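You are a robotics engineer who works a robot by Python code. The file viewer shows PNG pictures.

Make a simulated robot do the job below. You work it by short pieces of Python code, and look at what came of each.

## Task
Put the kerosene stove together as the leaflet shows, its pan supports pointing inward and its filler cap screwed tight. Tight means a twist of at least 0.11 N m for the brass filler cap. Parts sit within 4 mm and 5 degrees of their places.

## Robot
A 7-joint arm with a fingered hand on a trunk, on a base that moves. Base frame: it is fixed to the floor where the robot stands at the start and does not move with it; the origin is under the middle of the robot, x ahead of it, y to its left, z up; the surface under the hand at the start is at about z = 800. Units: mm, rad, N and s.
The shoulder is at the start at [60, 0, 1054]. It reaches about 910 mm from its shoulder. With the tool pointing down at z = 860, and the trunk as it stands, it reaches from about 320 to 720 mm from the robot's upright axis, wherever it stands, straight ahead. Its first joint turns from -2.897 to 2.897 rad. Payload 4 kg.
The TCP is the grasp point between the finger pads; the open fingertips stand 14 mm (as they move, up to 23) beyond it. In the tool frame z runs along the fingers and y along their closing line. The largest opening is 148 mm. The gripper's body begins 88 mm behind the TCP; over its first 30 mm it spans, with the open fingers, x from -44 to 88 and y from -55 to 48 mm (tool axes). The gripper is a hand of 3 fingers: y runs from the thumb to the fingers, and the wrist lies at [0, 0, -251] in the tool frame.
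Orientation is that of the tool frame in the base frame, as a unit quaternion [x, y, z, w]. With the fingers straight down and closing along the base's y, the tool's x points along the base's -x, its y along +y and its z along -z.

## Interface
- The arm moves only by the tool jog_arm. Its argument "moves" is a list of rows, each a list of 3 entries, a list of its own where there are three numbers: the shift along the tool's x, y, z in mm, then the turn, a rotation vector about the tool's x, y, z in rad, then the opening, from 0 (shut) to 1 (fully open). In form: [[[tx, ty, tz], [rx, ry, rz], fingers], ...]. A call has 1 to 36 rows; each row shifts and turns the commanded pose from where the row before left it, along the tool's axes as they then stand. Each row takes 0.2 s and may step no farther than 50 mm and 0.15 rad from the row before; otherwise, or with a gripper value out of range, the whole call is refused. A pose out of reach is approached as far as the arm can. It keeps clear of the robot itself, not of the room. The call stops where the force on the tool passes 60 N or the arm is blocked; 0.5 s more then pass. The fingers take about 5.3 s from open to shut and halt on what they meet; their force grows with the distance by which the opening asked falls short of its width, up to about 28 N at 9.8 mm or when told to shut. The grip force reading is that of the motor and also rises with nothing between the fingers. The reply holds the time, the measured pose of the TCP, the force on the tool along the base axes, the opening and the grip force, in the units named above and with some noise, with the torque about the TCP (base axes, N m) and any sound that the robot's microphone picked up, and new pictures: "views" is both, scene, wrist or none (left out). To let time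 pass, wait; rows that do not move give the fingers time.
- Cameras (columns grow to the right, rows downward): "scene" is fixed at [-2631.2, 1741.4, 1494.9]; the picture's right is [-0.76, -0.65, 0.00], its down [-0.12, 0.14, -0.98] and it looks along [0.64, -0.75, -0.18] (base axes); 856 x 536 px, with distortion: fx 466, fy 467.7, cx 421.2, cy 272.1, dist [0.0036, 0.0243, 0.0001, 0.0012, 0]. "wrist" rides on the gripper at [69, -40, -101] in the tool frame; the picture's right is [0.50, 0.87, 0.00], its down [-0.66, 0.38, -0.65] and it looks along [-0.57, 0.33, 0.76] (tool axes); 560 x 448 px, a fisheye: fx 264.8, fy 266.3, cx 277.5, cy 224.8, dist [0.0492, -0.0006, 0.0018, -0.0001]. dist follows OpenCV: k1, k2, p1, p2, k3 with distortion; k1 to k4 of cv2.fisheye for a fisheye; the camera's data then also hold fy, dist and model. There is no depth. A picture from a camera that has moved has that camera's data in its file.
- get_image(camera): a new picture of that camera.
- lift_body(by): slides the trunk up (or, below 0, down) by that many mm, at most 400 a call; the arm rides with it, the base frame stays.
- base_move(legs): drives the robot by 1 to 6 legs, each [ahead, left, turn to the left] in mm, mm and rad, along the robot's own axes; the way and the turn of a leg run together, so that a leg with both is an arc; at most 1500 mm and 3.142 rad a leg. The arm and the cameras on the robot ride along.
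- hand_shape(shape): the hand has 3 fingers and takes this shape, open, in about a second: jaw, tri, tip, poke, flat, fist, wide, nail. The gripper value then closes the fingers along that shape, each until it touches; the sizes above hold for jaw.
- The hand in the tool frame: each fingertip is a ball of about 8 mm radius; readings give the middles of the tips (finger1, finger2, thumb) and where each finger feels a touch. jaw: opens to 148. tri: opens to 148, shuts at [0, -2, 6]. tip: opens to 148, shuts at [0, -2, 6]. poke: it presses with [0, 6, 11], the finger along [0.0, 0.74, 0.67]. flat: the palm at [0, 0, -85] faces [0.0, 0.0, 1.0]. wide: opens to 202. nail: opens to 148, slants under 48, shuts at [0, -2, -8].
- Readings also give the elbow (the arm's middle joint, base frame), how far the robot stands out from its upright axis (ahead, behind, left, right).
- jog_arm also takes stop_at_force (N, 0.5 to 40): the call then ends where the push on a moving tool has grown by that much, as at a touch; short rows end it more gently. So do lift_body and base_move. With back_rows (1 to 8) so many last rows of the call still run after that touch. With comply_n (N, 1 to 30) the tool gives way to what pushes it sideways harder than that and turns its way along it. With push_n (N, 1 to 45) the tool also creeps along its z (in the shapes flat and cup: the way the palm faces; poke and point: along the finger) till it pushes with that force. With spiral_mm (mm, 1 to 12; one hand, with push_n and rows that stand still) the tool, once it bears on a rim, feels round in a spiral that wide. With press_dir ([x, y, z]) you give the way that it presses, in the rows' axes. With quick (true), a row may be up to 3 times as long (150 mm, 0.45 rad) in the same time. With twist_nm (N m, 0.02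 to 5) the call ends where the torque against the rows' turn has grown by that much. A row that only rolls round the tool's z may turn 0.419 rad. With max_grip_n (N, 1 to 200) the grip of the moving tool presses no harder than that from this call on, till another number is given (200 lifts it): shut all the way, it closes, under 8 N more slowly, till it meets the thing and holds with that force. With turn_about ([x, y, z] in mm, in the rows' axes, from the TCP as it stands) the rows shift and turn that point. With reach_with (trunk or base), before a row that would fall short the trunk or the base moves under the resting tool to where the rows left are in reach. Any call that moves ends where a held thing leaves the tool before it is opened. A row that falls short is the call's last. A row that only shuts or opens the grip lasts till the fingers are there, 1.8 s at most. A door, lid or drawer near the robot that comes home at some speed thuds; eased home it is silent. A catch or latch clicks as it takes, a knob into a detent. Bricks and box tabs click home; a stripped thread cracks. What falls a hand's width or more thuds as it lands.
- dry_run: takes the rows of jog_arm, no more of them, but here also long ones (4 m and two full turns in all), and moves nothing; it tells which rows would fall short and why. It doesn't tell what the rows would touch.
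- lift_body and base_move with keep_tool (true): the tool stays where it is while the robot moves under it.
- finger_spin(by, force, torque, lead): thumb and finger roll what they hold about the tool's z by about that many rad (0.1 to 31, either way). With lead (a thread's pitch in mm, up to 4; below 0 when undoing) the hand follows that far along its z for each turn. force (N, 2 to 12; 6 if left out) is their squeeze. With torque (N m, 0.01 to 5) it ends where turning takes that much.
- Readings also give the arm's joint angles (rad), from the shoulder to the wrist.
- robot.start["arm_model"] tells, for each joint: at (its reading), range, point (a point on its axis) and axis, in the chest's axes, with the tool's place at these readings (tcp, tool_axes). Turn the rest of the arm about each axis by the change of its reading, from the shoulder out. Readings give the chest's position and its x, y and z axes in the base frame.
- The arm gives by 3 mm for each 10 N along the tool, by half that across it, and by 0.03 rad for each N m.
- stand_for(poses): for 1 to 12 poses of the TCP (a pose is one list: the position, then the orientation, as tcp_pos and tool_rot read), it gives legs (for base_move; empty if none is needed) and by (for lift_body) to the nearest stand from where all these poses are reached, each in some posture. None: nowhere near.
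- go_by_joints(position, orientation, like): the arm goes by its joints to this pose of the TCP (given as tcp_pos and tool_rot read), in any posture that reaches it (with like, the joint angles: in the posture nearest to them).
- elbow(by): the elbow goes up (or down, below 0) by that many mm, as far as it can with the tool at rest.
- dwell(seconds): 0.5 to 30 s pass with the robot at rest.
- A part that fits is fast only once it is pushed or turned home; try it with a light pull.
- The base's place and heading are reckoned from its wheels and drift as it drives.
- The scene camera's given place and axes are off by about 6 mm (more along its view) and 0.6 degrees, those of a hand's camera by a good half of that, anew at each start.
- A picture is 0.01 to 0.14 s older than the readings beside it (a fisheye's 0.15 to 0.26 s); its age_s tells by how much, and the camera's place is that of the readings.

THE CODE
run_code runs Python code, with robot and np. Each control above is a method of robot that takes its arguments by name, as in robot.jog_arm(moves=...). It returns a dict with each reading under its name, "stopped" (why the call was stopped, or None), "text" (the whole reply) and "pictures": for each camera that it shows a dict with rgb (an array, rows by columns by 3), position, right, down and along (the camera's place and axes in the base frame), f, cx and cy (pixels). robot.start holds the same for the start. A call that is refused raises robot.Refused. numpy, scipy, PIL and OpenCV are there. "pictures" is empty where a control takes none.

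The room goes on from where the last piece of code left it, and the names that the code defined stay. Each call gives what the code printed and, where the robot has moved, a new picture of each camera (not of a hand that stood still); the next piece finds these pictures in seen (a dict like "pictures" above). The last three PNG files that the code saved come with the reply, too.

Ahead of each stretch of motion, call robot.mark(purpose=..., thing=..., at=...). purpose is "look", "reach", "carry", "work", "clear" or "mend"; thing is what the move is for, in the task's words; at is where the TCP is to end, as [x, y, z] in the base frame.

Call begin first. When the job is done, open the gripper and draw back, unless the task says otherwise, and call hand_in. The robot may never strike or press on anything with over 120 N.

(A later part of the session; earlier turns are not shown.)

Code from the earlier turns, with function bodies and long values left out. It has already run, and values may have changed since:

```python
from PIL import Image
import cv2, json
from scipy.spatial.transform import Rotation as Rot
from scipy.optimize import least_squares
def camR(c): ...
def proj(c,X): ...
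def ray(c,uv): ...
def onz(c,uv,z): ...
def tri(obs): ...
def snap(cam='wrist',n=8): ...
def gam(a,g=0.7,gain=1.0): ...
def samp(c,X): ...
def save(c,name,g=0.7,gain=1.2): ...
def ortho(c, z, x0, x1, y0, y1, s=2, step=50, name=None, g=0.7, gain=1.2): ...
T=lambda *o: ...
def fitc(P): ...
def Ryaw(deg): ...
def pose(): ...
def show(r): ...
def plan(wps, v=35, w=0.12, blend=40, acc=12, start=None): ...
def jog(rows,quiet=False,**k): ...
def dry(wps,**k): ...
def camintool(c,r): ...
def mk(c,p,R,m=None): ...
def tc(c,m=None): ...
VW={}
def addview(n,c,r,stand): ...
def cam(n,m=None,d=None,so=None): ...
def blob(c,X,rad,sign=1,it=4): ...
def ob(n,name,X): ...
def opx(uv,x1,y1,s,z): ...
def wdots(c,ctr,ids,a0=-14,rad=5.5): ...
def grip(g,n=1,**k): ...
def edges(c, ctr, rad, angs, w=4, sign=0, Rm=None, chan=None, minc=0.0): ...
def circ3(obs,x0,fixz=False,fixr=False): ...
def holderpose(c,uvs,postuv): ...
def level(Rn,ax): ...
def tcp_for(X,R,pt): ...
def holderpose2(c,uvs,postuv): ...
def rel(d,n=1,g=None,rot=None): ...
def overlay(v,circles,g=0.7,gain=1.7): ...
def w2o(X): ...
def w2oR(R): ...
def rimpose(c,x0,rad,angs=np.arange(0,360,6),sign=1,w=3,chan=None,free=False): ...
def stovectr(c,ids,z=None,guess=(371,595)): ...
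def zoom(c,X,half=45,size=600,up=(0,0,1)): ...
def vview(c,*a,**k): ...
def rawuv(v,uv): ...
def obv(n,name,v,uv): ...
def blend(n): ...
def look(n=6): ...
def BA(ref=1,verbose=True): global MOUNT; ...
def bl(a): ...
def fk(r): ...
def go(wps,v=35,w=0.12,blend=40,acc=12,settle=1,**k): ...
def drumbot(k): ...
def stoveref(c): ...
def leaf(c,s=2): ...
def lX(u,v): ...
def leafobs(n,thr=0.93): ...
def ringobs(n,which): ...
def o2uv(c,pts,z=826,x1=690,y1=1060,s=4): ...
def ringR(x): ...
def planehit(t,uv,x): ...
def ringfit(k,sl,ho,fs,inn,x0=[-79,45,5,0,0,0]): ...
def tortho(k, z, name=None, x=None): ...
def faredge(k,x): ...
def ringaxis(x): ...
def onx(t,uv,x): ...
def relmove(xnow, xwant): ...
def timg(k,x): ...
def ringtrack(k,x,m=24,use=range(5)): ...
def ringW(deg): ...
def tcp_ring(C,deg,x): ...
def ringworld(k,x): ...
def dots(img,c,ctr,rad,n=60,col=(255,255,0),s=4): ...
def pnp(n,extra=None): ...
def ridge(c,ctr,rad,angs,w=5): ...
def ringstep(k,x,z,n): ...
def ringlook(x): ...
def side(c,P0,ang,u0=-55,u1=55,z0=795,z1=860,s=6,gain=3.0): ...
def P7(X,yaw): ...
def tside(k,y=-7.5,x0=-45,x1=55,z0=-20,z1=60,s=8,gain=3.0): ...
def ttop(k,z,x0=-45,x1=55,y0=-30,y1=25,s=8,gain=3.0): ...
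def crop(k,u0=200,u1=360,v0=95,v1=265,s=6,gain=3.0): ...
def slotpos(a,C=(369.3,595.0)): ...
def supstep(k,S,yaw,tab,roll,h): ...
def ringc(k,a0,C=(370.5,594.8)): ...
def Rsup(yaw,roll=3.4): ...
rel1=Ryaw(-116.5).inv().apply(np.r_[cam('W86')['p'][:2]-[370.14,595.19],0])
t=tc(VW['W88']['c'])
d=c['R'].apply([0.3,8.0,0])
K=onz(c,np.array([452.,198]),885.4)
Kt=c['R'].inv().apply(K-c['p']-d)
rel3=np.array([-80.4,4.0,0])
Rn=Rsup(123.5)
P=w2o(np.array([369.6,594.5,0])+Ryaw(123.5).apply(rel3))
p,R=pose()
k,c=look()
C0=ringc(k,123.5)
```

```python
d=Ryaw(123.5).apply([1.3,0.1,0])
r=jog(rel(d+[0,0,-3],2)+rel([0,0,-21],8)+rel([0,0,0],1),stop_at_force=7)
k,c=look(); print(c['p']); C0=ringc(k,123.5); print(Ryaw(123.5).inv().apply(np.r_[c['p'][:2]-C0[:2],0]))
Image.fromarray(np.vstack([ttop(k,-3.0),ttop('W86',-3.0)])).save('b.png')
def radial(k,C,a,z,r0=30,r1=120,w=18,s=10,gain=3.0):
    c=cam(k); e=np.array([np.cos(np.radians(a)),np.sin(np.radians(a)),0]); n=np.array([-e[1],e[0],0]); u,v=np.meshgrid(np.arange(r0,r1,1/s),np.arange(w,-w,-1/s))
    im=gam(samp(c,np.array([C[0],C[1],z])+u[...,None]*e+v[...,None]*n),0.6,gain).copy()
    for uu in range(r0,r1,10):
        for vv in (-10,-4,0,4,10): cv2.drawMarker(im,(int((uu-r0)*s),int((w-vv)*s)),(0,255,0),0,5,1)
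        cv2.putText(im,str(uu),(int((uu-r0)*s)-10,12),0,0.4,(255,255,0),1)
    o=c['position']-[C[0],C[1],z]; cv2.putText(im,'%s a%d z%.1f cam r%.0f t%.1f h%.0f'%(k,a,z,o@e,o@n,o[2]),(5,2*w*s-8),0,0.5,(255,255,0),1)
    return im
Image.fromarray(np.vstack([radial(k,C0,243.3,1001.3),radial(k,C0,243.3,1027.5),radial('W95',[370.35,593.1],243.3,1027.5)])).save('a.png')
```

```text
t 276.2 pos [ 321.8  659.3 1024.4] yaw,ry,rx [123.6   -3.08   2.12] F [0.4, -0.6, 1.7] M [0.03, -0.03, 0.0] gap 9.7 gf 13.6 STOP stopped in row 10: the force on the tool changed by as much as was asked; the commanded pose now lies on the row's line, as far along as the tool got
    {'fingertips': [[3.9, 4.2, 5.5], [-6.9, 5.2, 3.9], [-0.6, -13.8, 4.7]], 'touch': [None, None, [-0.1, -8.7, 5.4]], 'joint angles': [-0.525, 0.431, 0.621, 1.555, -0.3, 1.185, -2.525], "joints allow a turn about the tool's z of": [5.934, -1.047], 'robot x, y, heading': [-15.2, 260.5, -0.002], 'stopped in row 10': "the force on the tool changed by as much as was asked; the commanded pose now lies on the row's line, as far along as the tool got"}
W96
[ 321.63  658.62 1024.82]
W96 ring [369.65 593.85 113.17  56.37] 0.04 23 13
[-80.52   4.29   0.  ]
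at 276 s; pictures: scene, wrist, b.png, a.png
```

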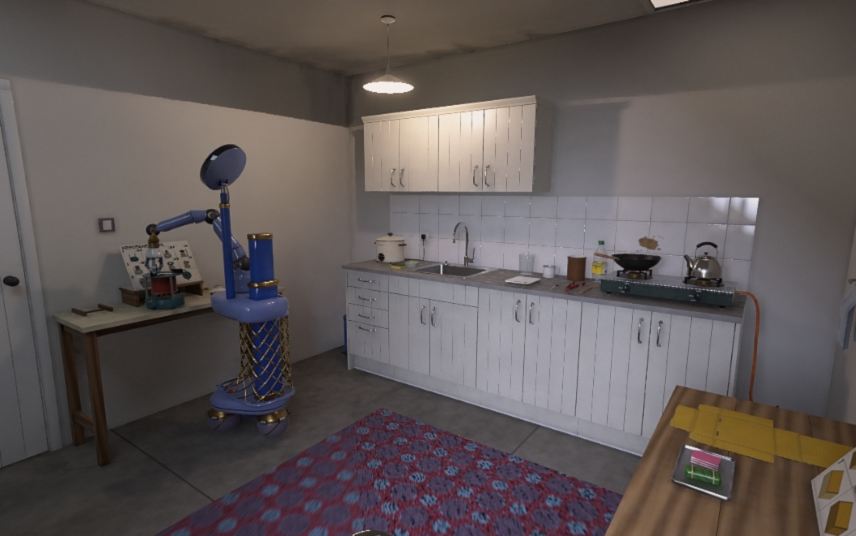

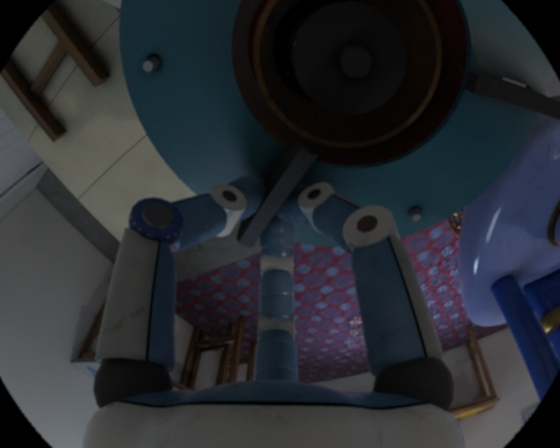

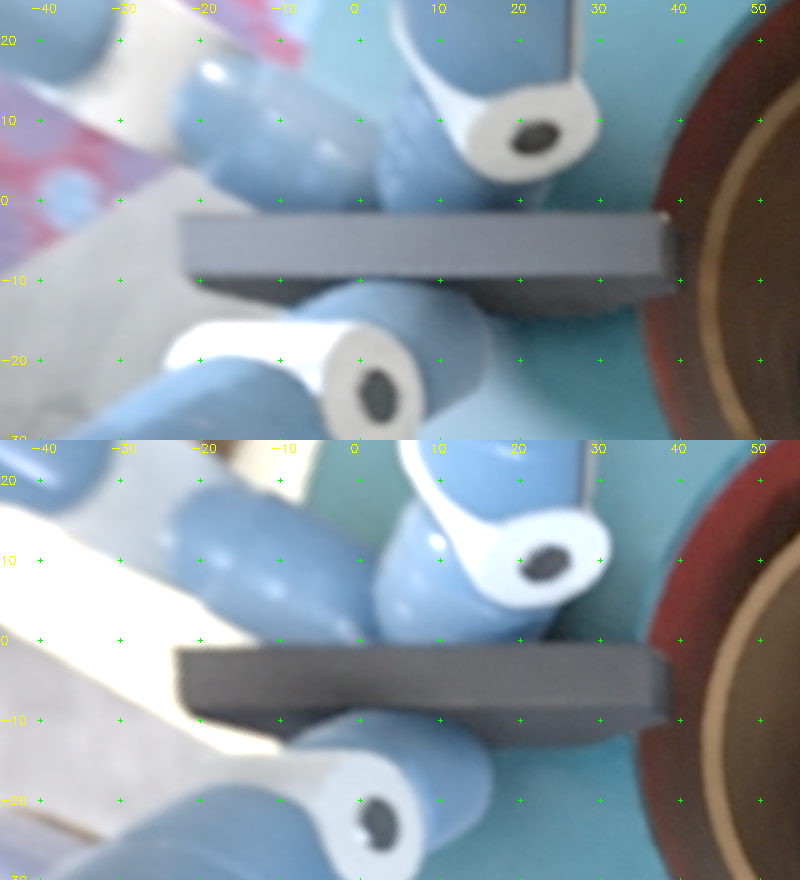

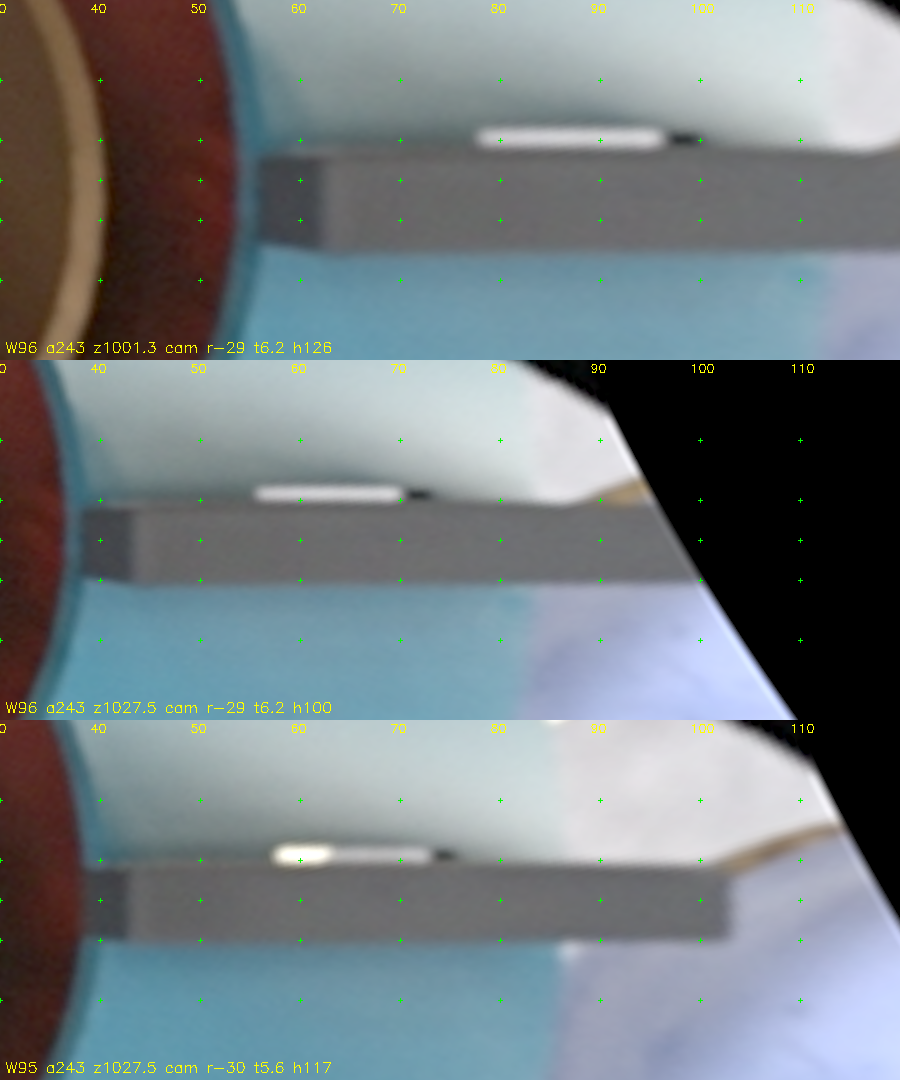

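```python
X=np.array([668,202,807.]); ims=[]; ZV={}
for n in VW:
    u=proj(cam(n),X)
    if 10<u[0]<550 and 10<u[1]<380 and np.linalg.norm(cam(n)['position']-X)<600 and cam(n)['position'][1]<350: 
        v=zoom(cam(n),X,60,380); ZV[n]=v; a=gam(v['rgb'],0.7,1.8).copy(); cv2.putText(a,n,(5,20),0,0.6,(255,0,0),2); ims.append(a)
print(len(ims)); 
while len(ims)%4: ims.append(ims[0]*0)
Image.fromarray(np.vstack([np.hstack(ims[i:i+4]) for i in range(0,len(ims),4)])).save('a.png')
Image.fromarray(np.hstack([ortho(cam(n),799.5,480,780,20,360,s=2,step=20,gain=1.8) for n in ('W11','W0')])).save('b.png')
```

```text
9
at 276 s; pictures: a.png, b.png
```

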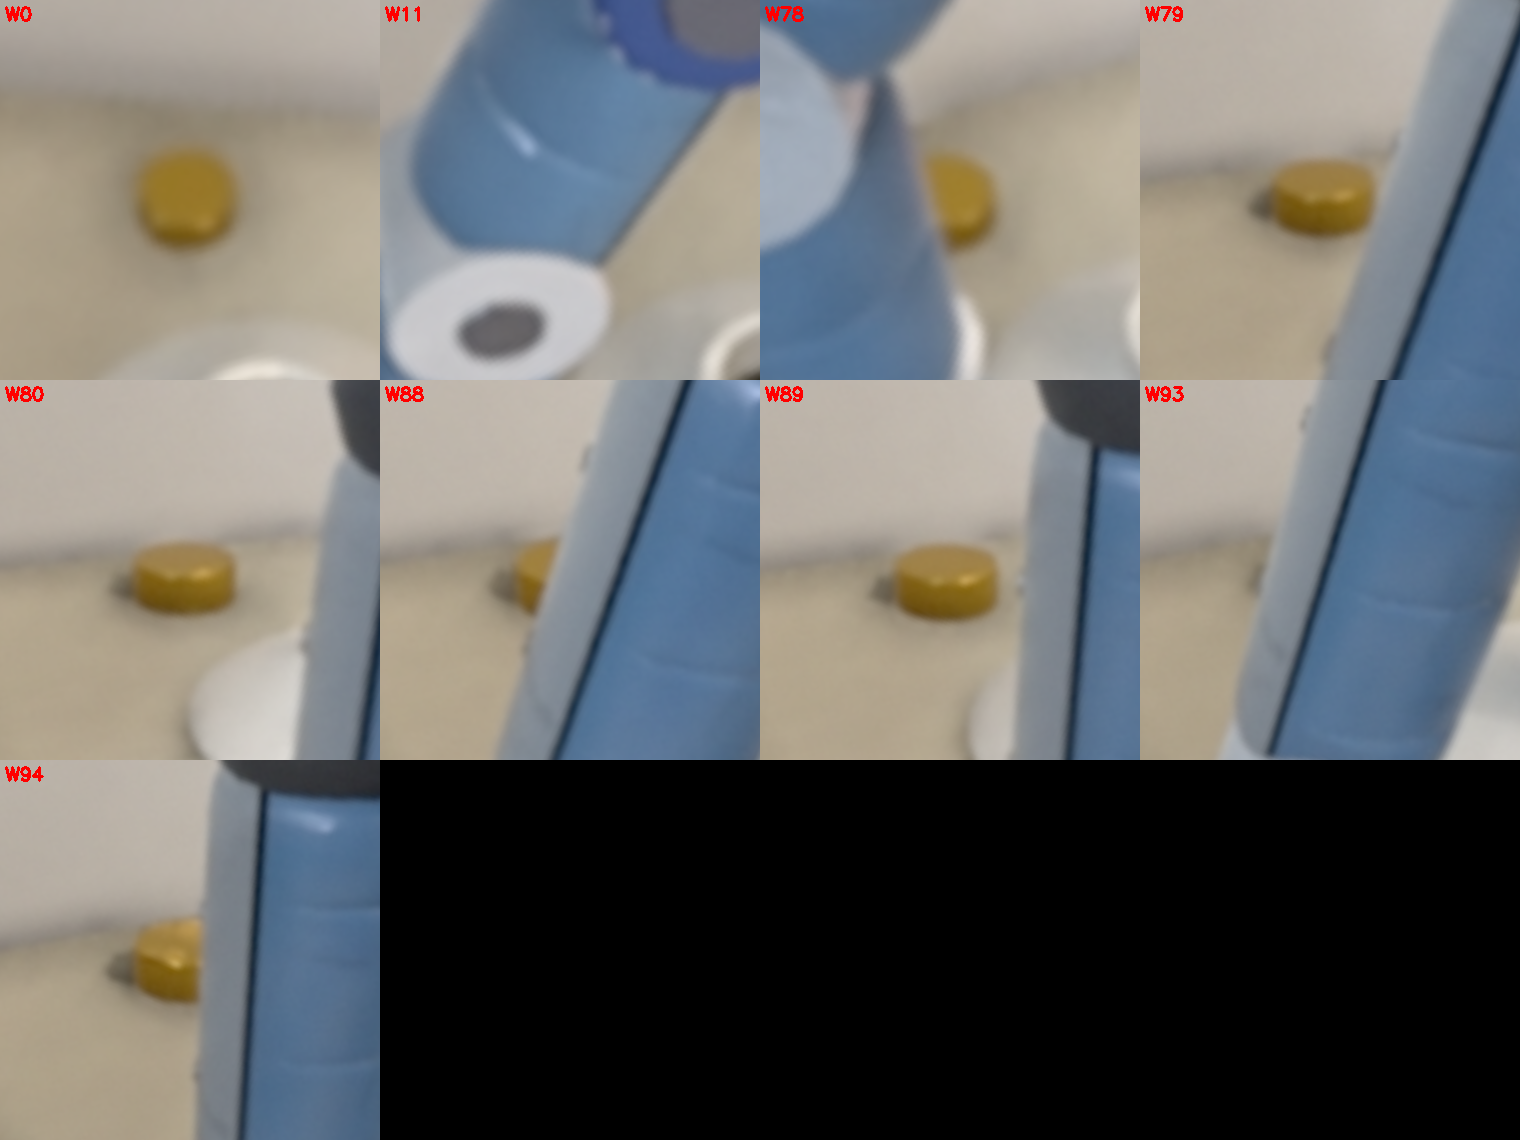

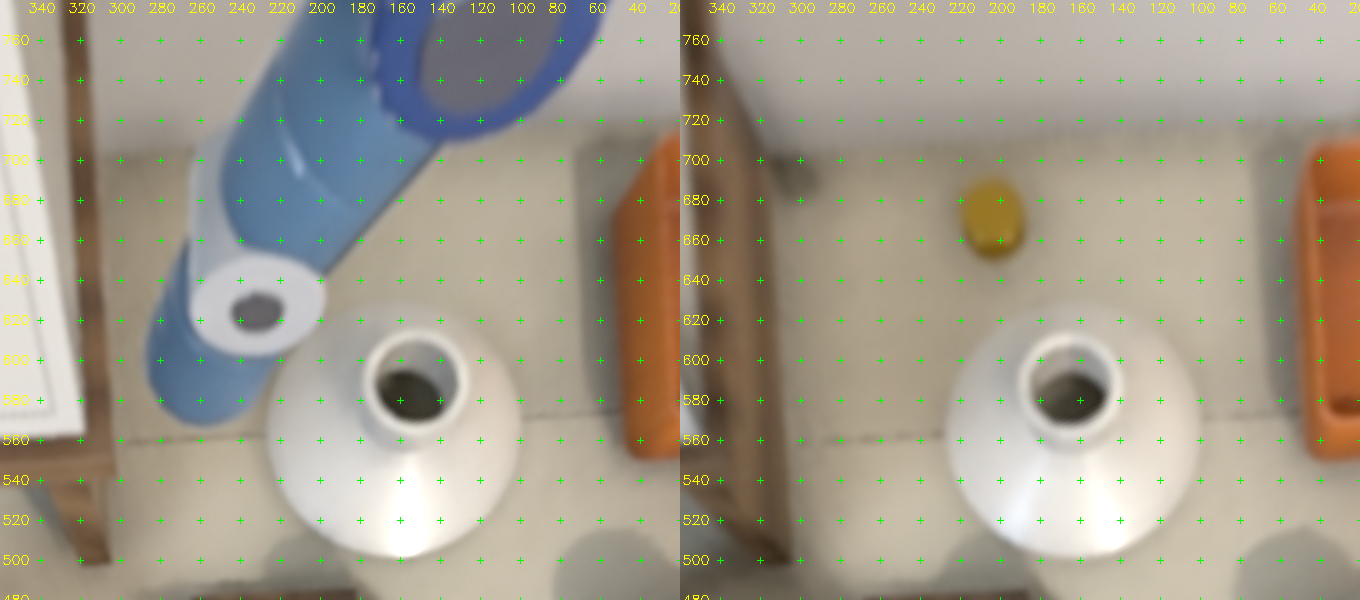

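```python
good=[]
for n in VW:
    for X in ([660,1250,0],[760,-700,0]):
        u=proj(cam(n),np.array(X,float))
        if 20<u[0]<540 and 10<u[1]<370: good.append((n,X[1],u.round().tolist()))
print(good)
Image.fromarray(np.vstack([np.hstack([ortho(cam(n),0,450,900,1000,1800,s=1,step=50,gain=2.2) for n in ns]) for ns in (('W35','W45'),('W59','W90'))])).save('a.png')
sc=snap('scene',6); Image.fromarray(cv2.resize(gam(sc['rgb'],0.7,1.6)[195:315,110:260],None,fx=8,fy=8,interpolation=cv2.INTER_CUBIC)).save('b.png')
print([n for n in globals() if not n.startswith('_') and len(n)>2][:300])
```

```text
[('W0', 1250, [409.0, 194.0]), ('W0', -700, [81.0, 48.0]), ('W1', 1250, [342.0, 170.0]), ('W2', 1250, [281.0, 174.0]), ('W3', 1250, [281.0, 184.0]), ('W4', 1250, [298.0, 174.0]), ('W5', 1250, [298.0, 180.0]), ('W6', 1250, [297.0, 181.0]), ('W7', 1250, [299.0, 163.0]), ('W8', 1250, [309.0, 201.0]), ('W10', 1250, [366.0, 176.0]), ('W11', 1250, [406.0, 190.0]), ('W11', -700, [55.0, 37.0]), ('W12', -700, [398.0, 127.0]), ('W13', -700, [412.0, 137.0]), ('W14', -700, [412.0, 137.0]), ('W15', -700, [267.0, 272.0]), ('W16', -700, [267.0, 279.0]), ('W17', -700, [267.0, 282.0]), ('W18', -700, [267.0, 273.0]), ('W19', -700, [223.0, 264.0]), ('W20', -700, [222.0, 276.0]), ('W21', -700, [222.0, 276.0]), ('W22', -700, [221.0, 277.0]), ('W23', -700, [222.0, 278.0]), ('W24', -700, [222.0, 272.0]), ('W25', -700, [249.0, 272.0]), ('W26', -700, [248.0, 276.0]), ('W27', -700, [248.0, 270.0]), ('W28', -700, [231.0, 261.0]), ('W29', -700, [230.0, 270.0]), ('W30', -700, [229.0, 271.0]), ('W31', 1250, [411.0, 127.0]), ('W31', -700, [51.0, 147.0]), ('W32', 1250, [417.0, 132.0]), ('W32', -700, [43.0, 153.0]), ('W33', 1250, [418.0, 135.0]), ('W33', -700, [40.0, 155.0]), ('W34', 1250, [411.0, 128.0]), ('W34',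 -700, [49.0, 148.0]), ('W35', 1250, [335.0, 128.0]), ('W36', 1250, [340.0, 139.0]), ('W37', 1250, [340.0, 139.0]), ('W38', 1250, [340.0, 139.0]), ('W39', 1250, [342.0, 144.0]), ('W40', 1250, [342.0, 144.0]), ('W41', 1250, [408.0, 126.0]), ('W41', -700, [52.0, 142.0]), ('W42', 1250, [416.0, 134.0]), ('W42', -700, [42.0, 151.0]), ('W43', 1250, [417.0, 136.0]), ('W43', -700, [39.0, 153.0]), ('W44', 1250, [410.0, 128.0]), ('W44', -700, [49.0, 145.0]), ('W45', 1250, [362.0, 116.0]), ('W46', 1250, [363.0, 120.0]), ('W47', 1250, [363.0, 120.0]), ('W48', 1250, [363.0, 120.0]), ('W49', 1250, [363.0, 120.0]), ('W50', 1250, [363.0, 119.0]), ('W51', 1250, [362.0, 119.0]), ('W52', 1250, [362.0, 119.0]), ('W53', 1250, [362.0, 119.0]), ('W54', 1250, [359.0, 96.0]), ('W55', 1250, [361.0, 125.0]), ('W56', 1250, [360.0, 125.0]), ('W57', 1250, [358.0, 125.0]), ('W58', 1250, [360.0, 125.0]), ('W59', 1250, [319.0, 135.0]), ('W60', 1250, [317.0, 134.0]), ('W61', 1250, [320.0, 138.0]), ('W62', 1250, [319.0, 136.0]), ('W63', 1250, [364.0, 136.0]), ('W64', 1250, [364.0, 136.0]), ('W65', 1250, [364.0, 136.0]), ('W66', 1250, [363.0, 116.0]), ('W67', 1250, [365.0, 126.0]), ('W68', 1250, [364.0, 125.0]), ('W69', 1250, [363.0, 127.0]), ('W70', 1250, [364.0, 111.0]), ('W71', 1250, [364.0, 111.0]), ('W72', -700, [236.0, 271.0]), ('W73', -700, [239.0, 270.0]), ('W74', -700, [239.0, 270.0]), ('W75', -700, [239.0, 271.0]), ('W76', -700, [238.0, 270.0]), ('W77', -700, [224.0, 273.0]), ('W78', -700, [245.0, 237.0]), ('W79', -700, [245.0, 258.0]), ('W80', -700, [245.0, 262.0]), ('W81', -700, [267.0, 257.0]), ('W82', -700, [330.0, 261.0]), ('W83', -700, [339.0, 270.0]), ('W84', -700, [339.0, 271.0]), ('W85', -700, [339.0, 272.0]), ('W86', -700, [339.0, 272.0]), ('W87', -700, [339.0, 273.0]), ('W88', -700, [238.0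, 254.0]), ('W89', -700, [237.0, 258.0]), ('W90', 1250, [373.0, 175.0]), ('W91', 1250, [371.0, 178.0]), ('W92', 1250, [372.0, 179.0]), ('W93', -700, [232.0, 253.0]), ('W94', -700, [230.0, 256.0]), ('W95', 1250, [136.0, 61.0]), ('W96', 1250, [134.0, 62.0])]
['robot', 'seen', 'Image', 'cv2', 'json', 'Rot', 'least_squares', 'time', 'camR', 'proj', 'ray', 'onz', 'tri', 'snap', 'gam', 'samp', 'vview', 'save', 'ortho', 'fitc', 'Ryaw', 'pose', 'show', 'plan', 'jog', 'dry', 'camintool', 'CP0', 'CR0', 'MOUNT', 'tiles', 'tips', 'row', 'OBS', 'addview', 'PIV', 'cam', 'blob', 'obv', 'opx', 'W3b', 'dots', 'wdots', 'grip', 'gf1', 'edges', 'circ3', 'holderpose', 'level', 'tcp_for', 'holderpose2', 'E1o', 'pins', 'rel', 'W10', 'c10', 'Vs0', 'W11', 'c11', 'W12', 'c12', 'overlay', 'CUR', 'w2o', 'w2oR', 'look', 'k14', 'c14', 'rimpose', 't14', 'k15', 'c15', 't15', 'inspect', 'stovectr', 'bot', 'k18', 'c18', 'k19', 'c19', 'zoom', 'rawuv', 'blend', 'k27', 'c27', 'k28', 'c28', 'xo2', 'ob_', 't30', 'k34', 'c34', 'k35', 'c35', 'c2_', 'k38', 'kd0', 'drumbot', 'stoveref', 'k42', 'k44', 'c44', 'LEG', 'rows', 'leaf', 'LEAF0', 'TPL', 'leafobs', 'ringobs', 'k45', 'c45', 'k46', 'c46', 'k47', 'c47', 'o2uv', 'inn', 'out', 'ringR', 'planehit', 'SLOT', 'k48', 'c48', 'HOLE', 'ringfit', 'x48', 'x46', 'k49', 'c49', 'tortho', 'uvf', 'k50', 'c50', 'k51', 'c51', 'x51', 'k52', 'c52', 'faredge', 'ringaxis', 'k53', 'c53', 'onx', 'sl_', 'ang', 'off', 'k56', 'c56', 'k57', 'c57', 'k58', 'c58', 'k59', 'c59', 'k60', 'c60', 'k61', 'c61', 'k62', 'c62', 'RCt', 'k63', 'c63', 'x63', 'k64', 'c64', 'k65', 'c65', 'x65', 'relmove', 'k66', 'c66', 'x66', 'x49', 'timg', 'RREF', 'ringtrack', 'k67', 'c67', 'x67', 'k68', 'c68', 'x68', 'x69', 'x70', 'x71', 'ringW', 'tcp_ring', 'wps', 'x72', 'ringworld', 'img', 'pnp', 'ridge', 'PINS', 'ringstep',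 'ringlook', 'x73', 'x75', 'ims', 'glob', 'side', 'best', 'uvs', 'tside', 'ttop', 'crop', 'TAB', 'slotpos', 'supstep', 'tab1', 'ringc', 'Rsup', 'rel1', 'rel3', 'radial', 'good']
at 276 s; pictures: a.png, b.png
```

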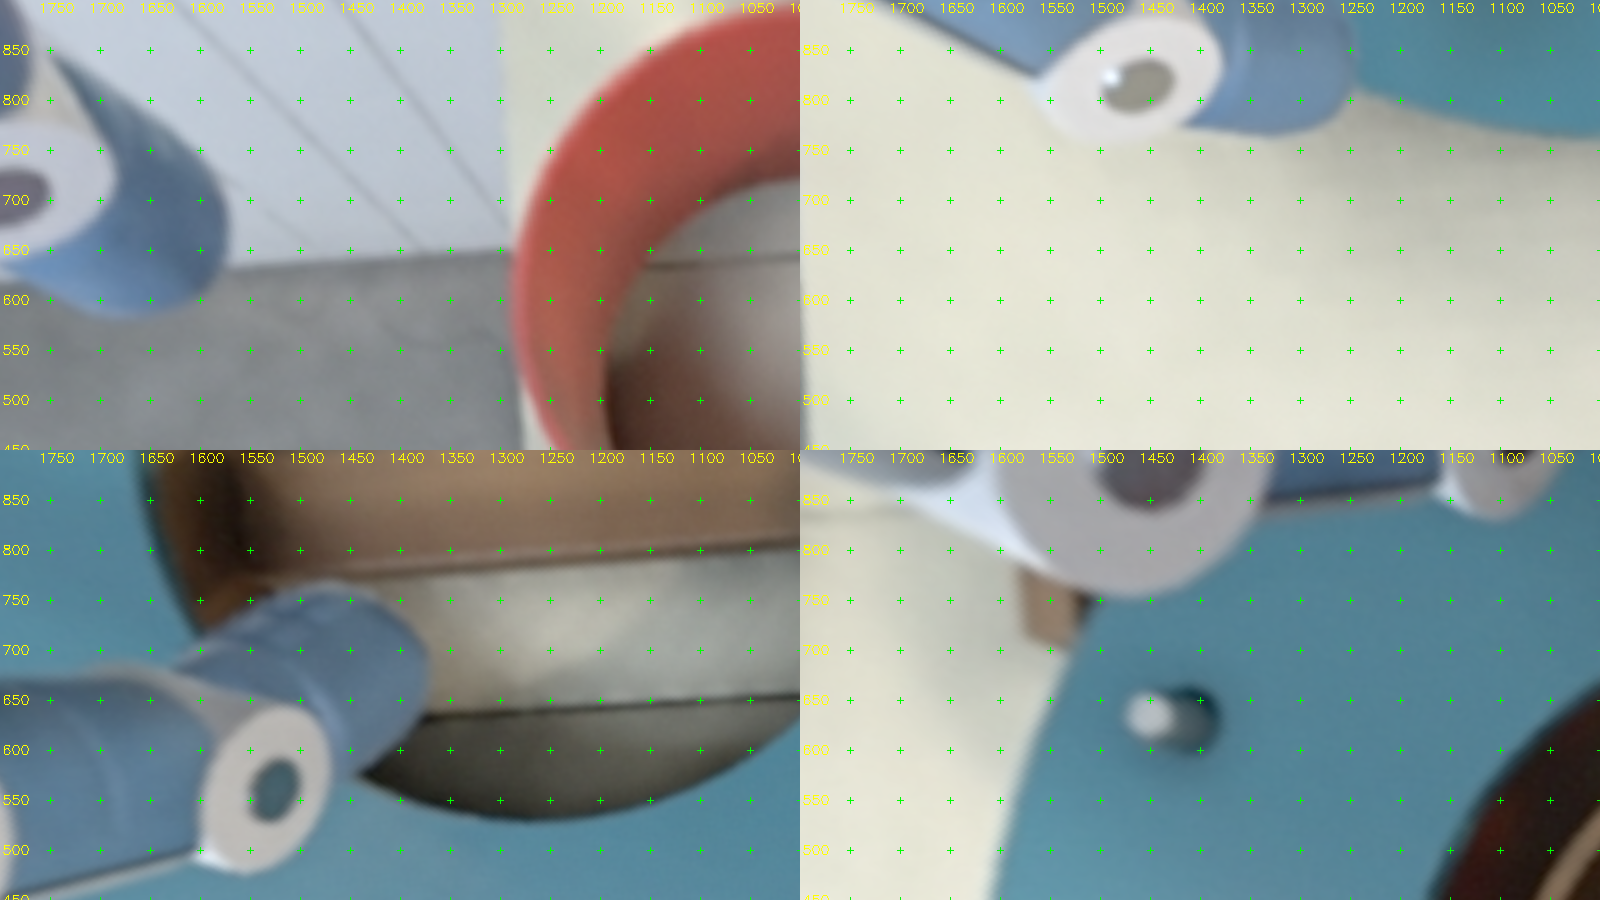

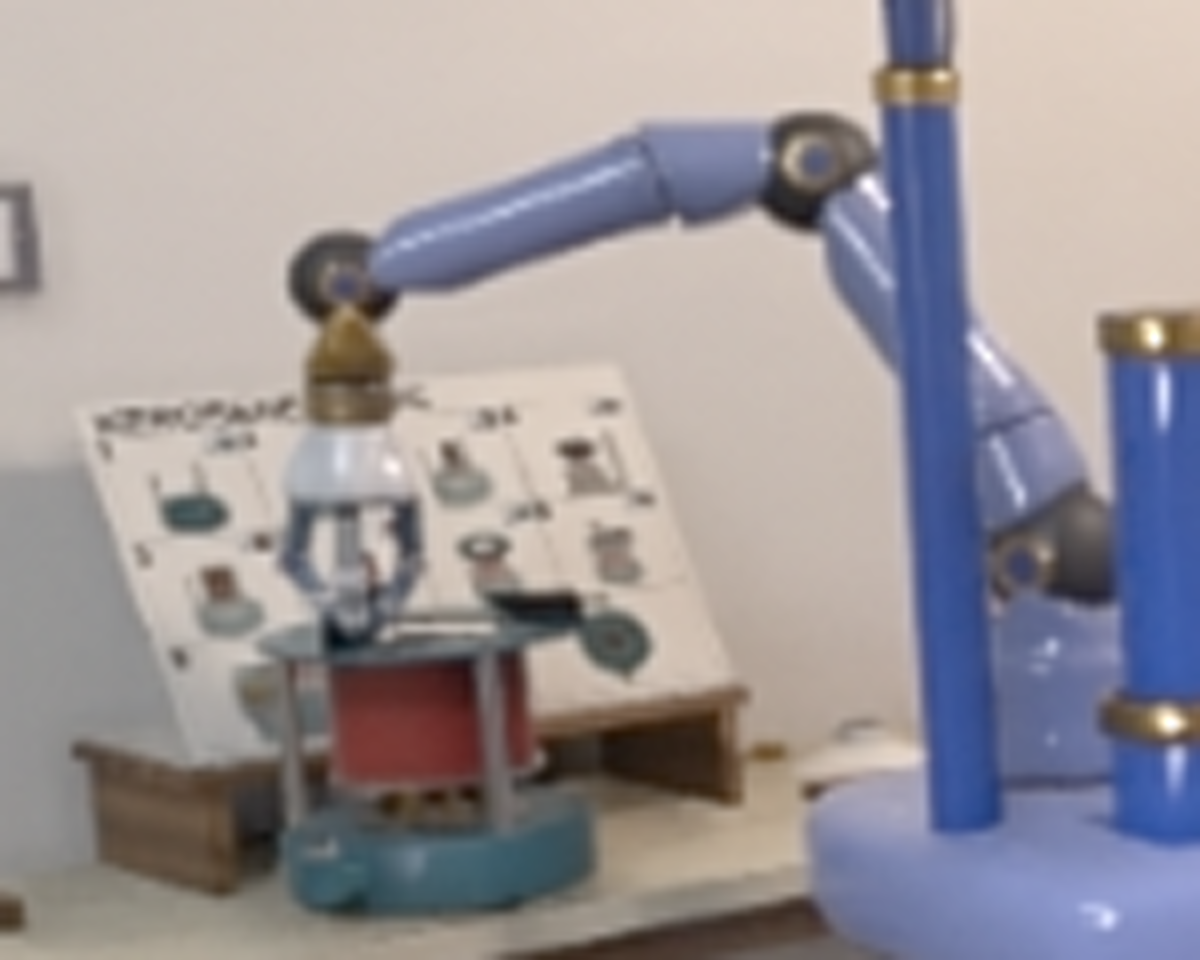

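```python
def Rtilt(yaw,az,t): return Rot.from_rotvec(np.radians(t)*np.array([-np.sin(np.radians(az)),np.cos(np.radians(az)),0]))*Ryaw(yaw)
Rc=Rtilt(33.4,183.4,5); print(Rc.apply([0,0,-1]),Rc.apply([.866,.5,0]))
p,R=pose()
wps=[(p+[0,0,42],None,0.18),((345,590,1080),Ryaw(108),0.22),((430,370,1075),Ryaw(60),0.3),((530,208,990),Rc,None),((656,203,872),Rc,None),((659,203,852),Rc,None)]
dry(wps+[((665,203,814),Rc,None)])
robot.mark(purpose='clear',thing='pan support',at=[322,659,1066])
r=jog(rel([0,0,0],2,g=0.17),quiet=True)
robot.mark(purpose='reach',thing='brass filler cap',at=[665,203,814])
r=go(wps,v=32,blend=18,acc=8,settle=3)
k,c=look(); print(c['p'])
Image.fromarray(np.hstack([ortho(c,812.5,625,725,155,255,s=7,step=10,gain=2.0),ortho(c,799.7,625,725,155,255,s=7,step=10,gain=2.0)])).save('a.png')
```

```text
[-0.09 -0.01  1.  ] [-0.99 -0.06 -0.09]
every row is in reach
fingertips at the last pose, as now bent (base frame): [[659.0, 203.0, 809.0], [668.0, 209.0, 811.0], [673.0, 189.0, 811.0]]
t 283.6 pos [658.5 201.1 854.3] yaw,ry,rx [33.4  -5.08  0.21] F [-0.4, 0.2, -0.1] M [0.01, -0.01, 0.01] gap 43.7 gf 0.1 STOP None
    {'mean force': [0.1, -0.14, -0.27], 'fingertips': [[26.0, 15.1, 5.7], [-25.7, 14.9, 6.1], [-0.5, -30.3, 6.3]], 'joint angles': [0.148, 0.929, 0.105, 1.145, -0.087, 0.984, -2.201], "joints allow a turn about the tool's z of": [5.76, -1.047], 'robot x, y, heading': [-15.2, 260.5, -0.002]}
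W97
[658.16 201.55 854.44]
at 284 s; pictures: scene, wrist, a.png
```

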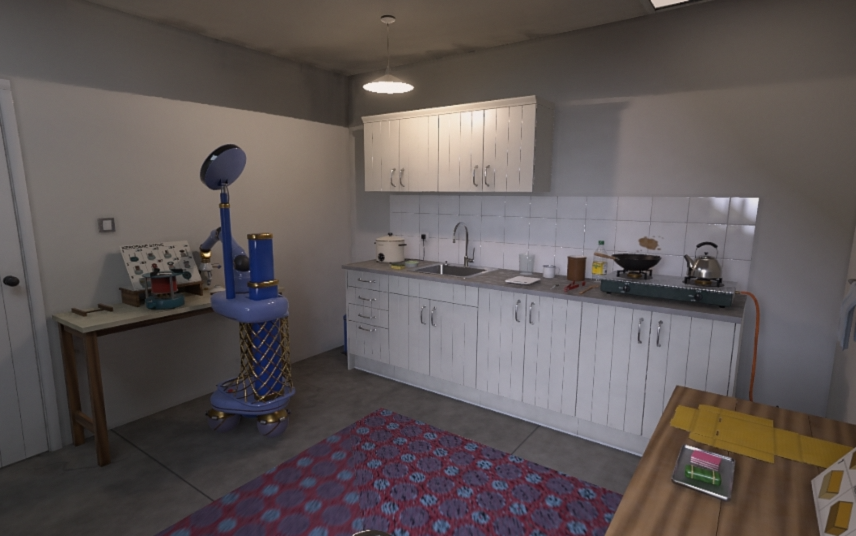

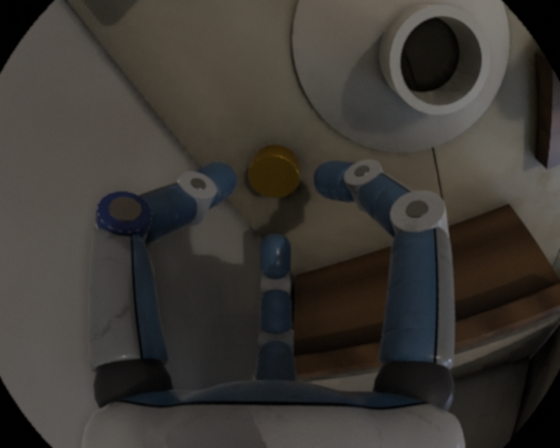

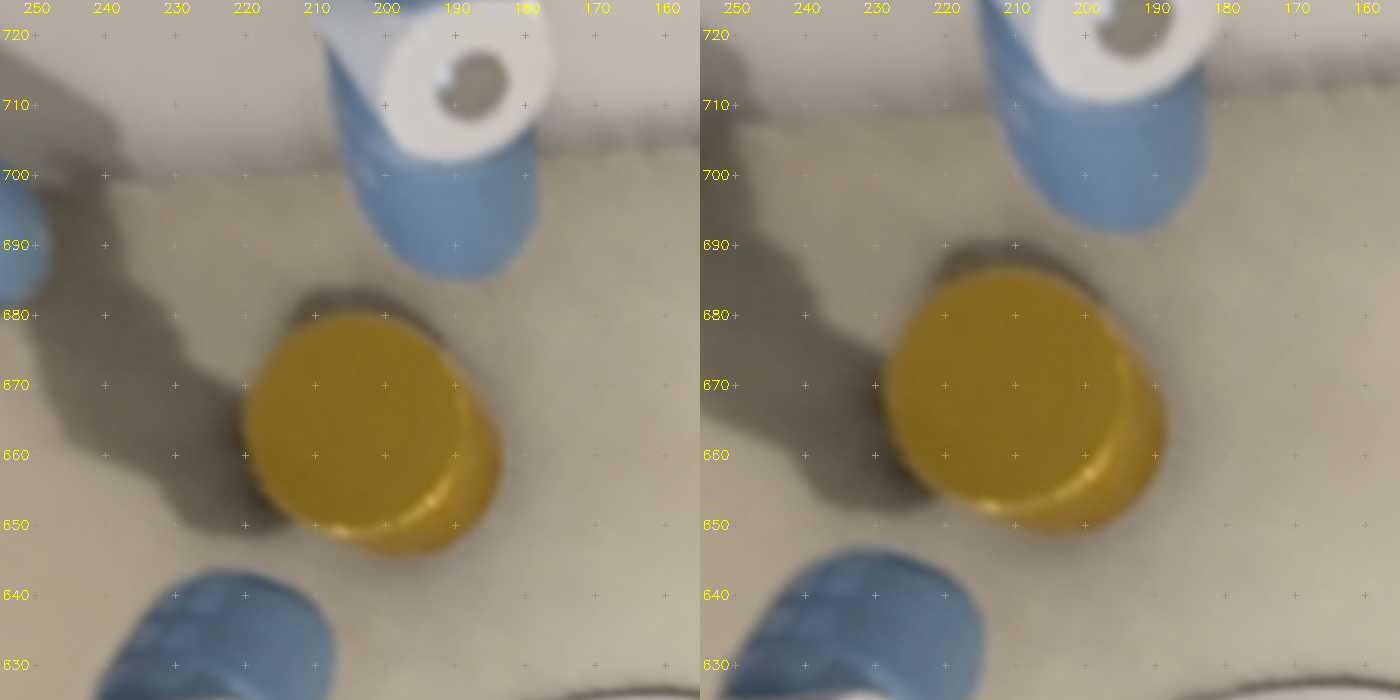

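```python
c=cam('W97'); p,R=pose(); off=p-c['p']
G=np.array([664.6,204.5,810.3])-c['R'].apply([0,0,6])+off; print(G)
r=go([(G+[-1,0,17],None,0.27),(G+[0,0,7],None,0.27)],v=12,acc=6,blend=5,settle=0,quiet=True)
r=jog(rel([0,0,-9.5],5)+rel([0,0,0],1),stop_at_force=3)
k,c=look(); print(c['p'])
def capfit(k,X,z=None,R0=16.0,angs=np.arange(0,360,8),free=False):
    # top face outline of the brass cap against what is not brass (far half only)
    c=cam(k); X=np.array(X,float); v=X-c['position']; a0=np.degrees(np.arctan2(v[1],v[0]))
    for it in range(2):
        E=edges(c,X,R0,a0+np.arange(-88,89,8),w=4,sign=-1,chan=[0.6,0.4,-1]); P=np.array([onz(c,e,X[2])[:2] for e in E])
        s=least_squares(lambda x:np.linalg.norm(P-x[:2],axis=1)-(x[2] if free else R0),[*X[:2],R0],loss='soft_l1',f_scale=0.2); X[:2]=s.x[:2]
    print(k,'cap',s.x,np.median(np.abs(s.fun)).round(2),len(P),'in tool',c['R'].inv().apply(X-c['p'])); return X
capfit('W97',[664.6,204.5,812.5],free=True); capfit(k,[664.6,204.5,812.5],free=True); X=capfit(k,[664.6,204.5,812.5])
print('tips',c['p']+c['R'].apply(r['fingertips']))
Image.fromarray(np.hstack([ortho(c,812.5,625,725,155,255,s=7,step=10,gain=2.0),ortho(c,799.7,625,725,155,255,s=7,step=10,gain=2.0)])).save('a.png')
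```

```text
[664.4  204.03 816.14]
t 286.5 pos [662.9 203.6 817.9] yaw,ry,rx [33.4  -4.97  0.18] F [0.4, 0.7, 3.0] M [0.02, 0.04, -0.01] gap 40.3 gf 0.1 STOP stopped in row 5: the force on the tool changed by as much as was asked; the commanded pose now lies on the row's line, as far along as the tool got
    {'fingertips': [[23.6, 13.7, 5.4], [-24.1, 13.9, 6.1], [0.1, -28.0, 6.9]], 'touch': [[23.3, 14.6, 15.4], None, None], 'joint angles': [0.143, 1.002, 0.105, 1.122, -0.096, 0.935, -2.194], "joints allow a turn about the tool's z of": [5.76, -1.047], 'robot x, y, heading': [-15.2, 260.5, -0.002], 'stopped in row 5': "the force on the tool changed by as much as was asked; the commanded pose now lies on the row's line, as far along as the tool got"}
W98
[663.21 203.79 817.84]
W97 cap [664.16 204.03  16.  ] 0.07 23 in tool [-3.17  0.71 42.31]
W98 cap [664.65 203.92  15.98] 0.06 23 in tool [-0.87 -0.44  5.45]
W98 cap [664.64 203.9   16.  ] 0.07 23 in tool [-0.85 -0.45  5.45]
tips [[636.54 202.26 810.09]
 [676.16 228.68 812.93]
 [679.09 180.38 812.24]]
at 286 s; pictures: scene, wrist, a.png
```

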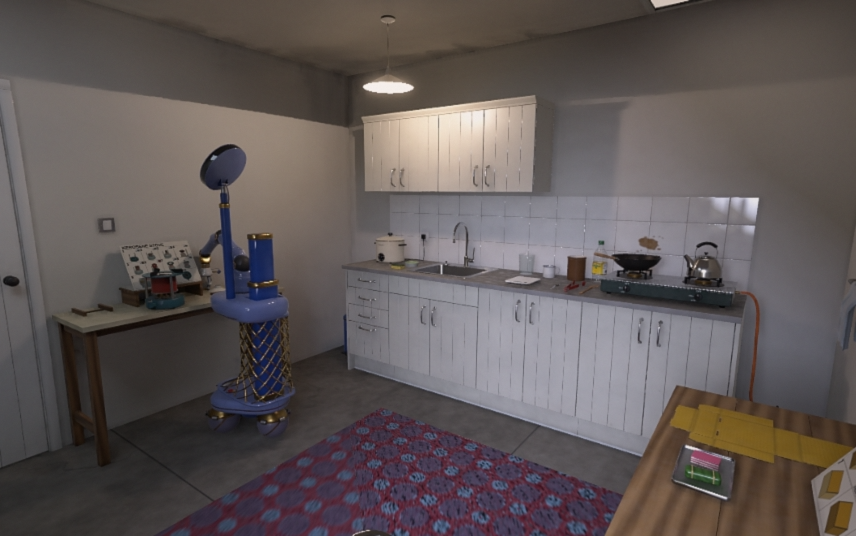

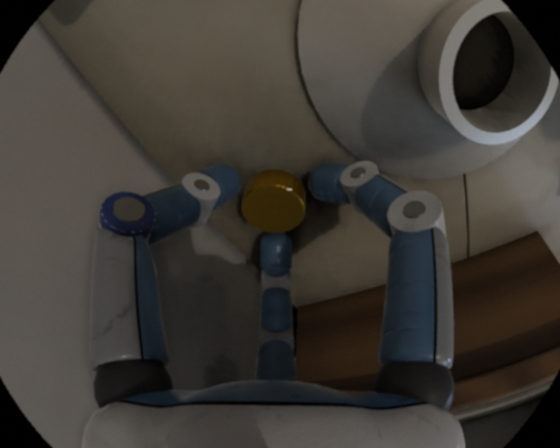

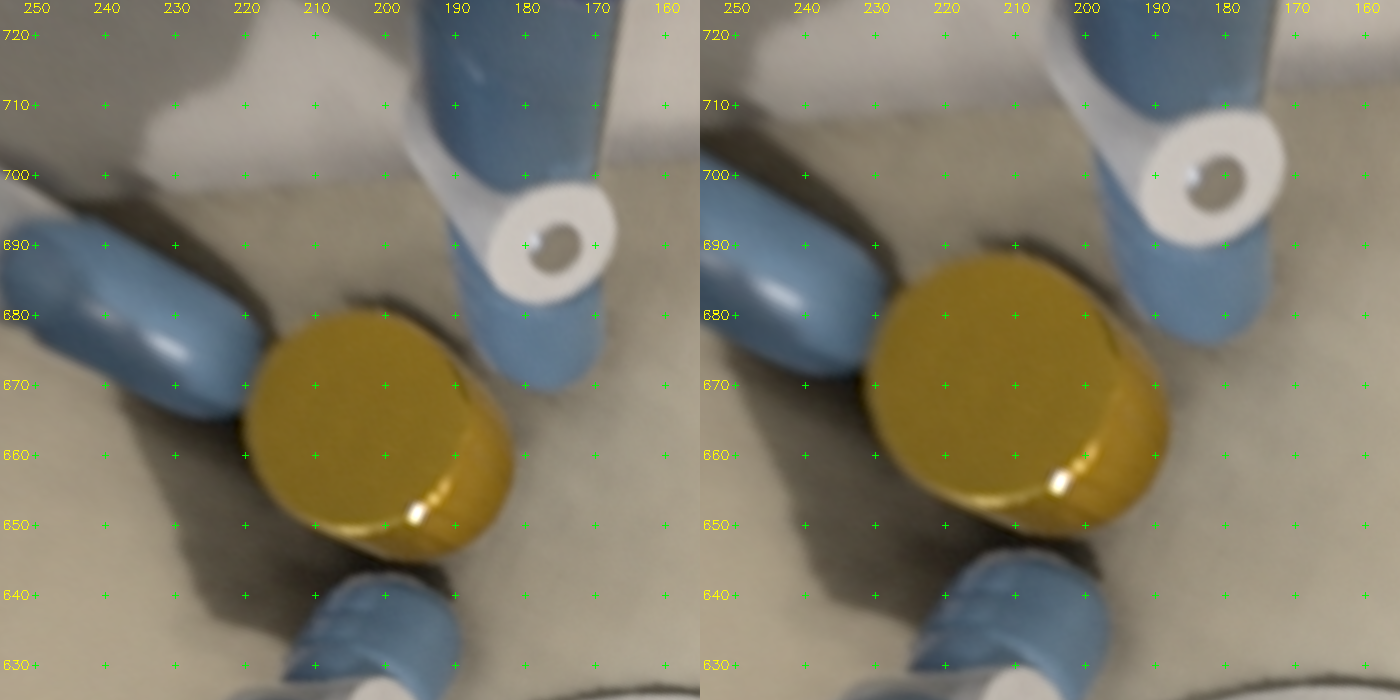

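```python
c=cam('W98'); Q=Rot.from_rotvec(np.radians(-3.5)*np.array([-np.sin(np.radians(183.4)),np.cos(np.radians(183.4)),0]))
piv=c['R'].apply([23.3,14.6,15.4]); d=piv-Q.apply(piv); ctr=c['p']+d+(Q*c['R']).apply([0,0,6]); d[:2]+=np.array([664.5,203.9])-ctr[:2]; print(d)
r=jog(rel(d,3,rot=Q.as_rotvec(),g=0.25),stop_at_force=6)
if not r['stopped']:
    r=grip(0.0,4,max_grip_n=8,push_n=2)
k,c=look(); print(c['p']); capfit(k,[664.6,204.5,812.5],free=True); X=capfit(k,[664.6,204.5,812.5])
print('tips',c['p']+c['R'].apply(r['fingertips']))
Image.fromarray(crop(k,gain=2.0)).save('a.png')
```

```text
[ 1.13  0.11 -1.62]
t 287.4 pos [664.6 203.  815. ] yaw,ry,rx [33.35 -1.73 -0.2 ] F [-0.1, -0.4, 1.0] M [-0.01, 0.04, 0.0] gap 37.8 gf 0.1 STOP None
    {'fingertips': [[22.7, 13.1, 5.4], [-23.1, 13.0, 5.7], [0.0, -27.1, 5.7]], 'touch': [[19.8, 14.6, 14.8], None, None], 'joint angles': [0.129, 1.059, 0.099, 1.007, -0.099, 1.047, -2.19], "joints allow a turn about the tool's z of": [5.585, -1.047], 'robot x, y, heading': [-15.2, 260.5, -0.002]}
t 289.0 pos [664.2 203.9 815.9] yaw,ry,rx [33.35 -1.88 -0.28] F [-0.2, -0.1, 3.0] M [0.02, 0.07, -0.01] gap 28.1 gf 8.3 STOP None
    {'mean force': [-0.27, -0.13, 1.02], 'fingertips': [[18.8, 10.5, 4.7], [-19.1, 10.2, 4.8], [-0.2, -20.9, 6.1]], 'touch': [[15.5, 9.2, 7.8], [-12.8, 8.1, 5.0], [0.6, -15.9, 4.4]], 'joint angles': [0.129, 1.059, 0.099, 1.009, -0.101, 1.045, -2.19], "joints allow a turn about the tool's z of": [5.585, -1.047], 'robot x, y, heading': [-15.2, 260.5, -0.002]}
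W99
[664.83 203.7  815.48]
W99 cap [663.55 203.33  16.16] 0.05 23 in tool [1.34 0.46 2.94]
W99 cap [663.66 203.52  16.  ] 0.09 23 in tool [1.15 0.56 2.94]
tips [[643.52 202.09 810.1 ]
 [675.31 222.71 810.93]
 [676.69 186.34 809.84]]
at 289 s; pictures: scene, wrist, a.png
```

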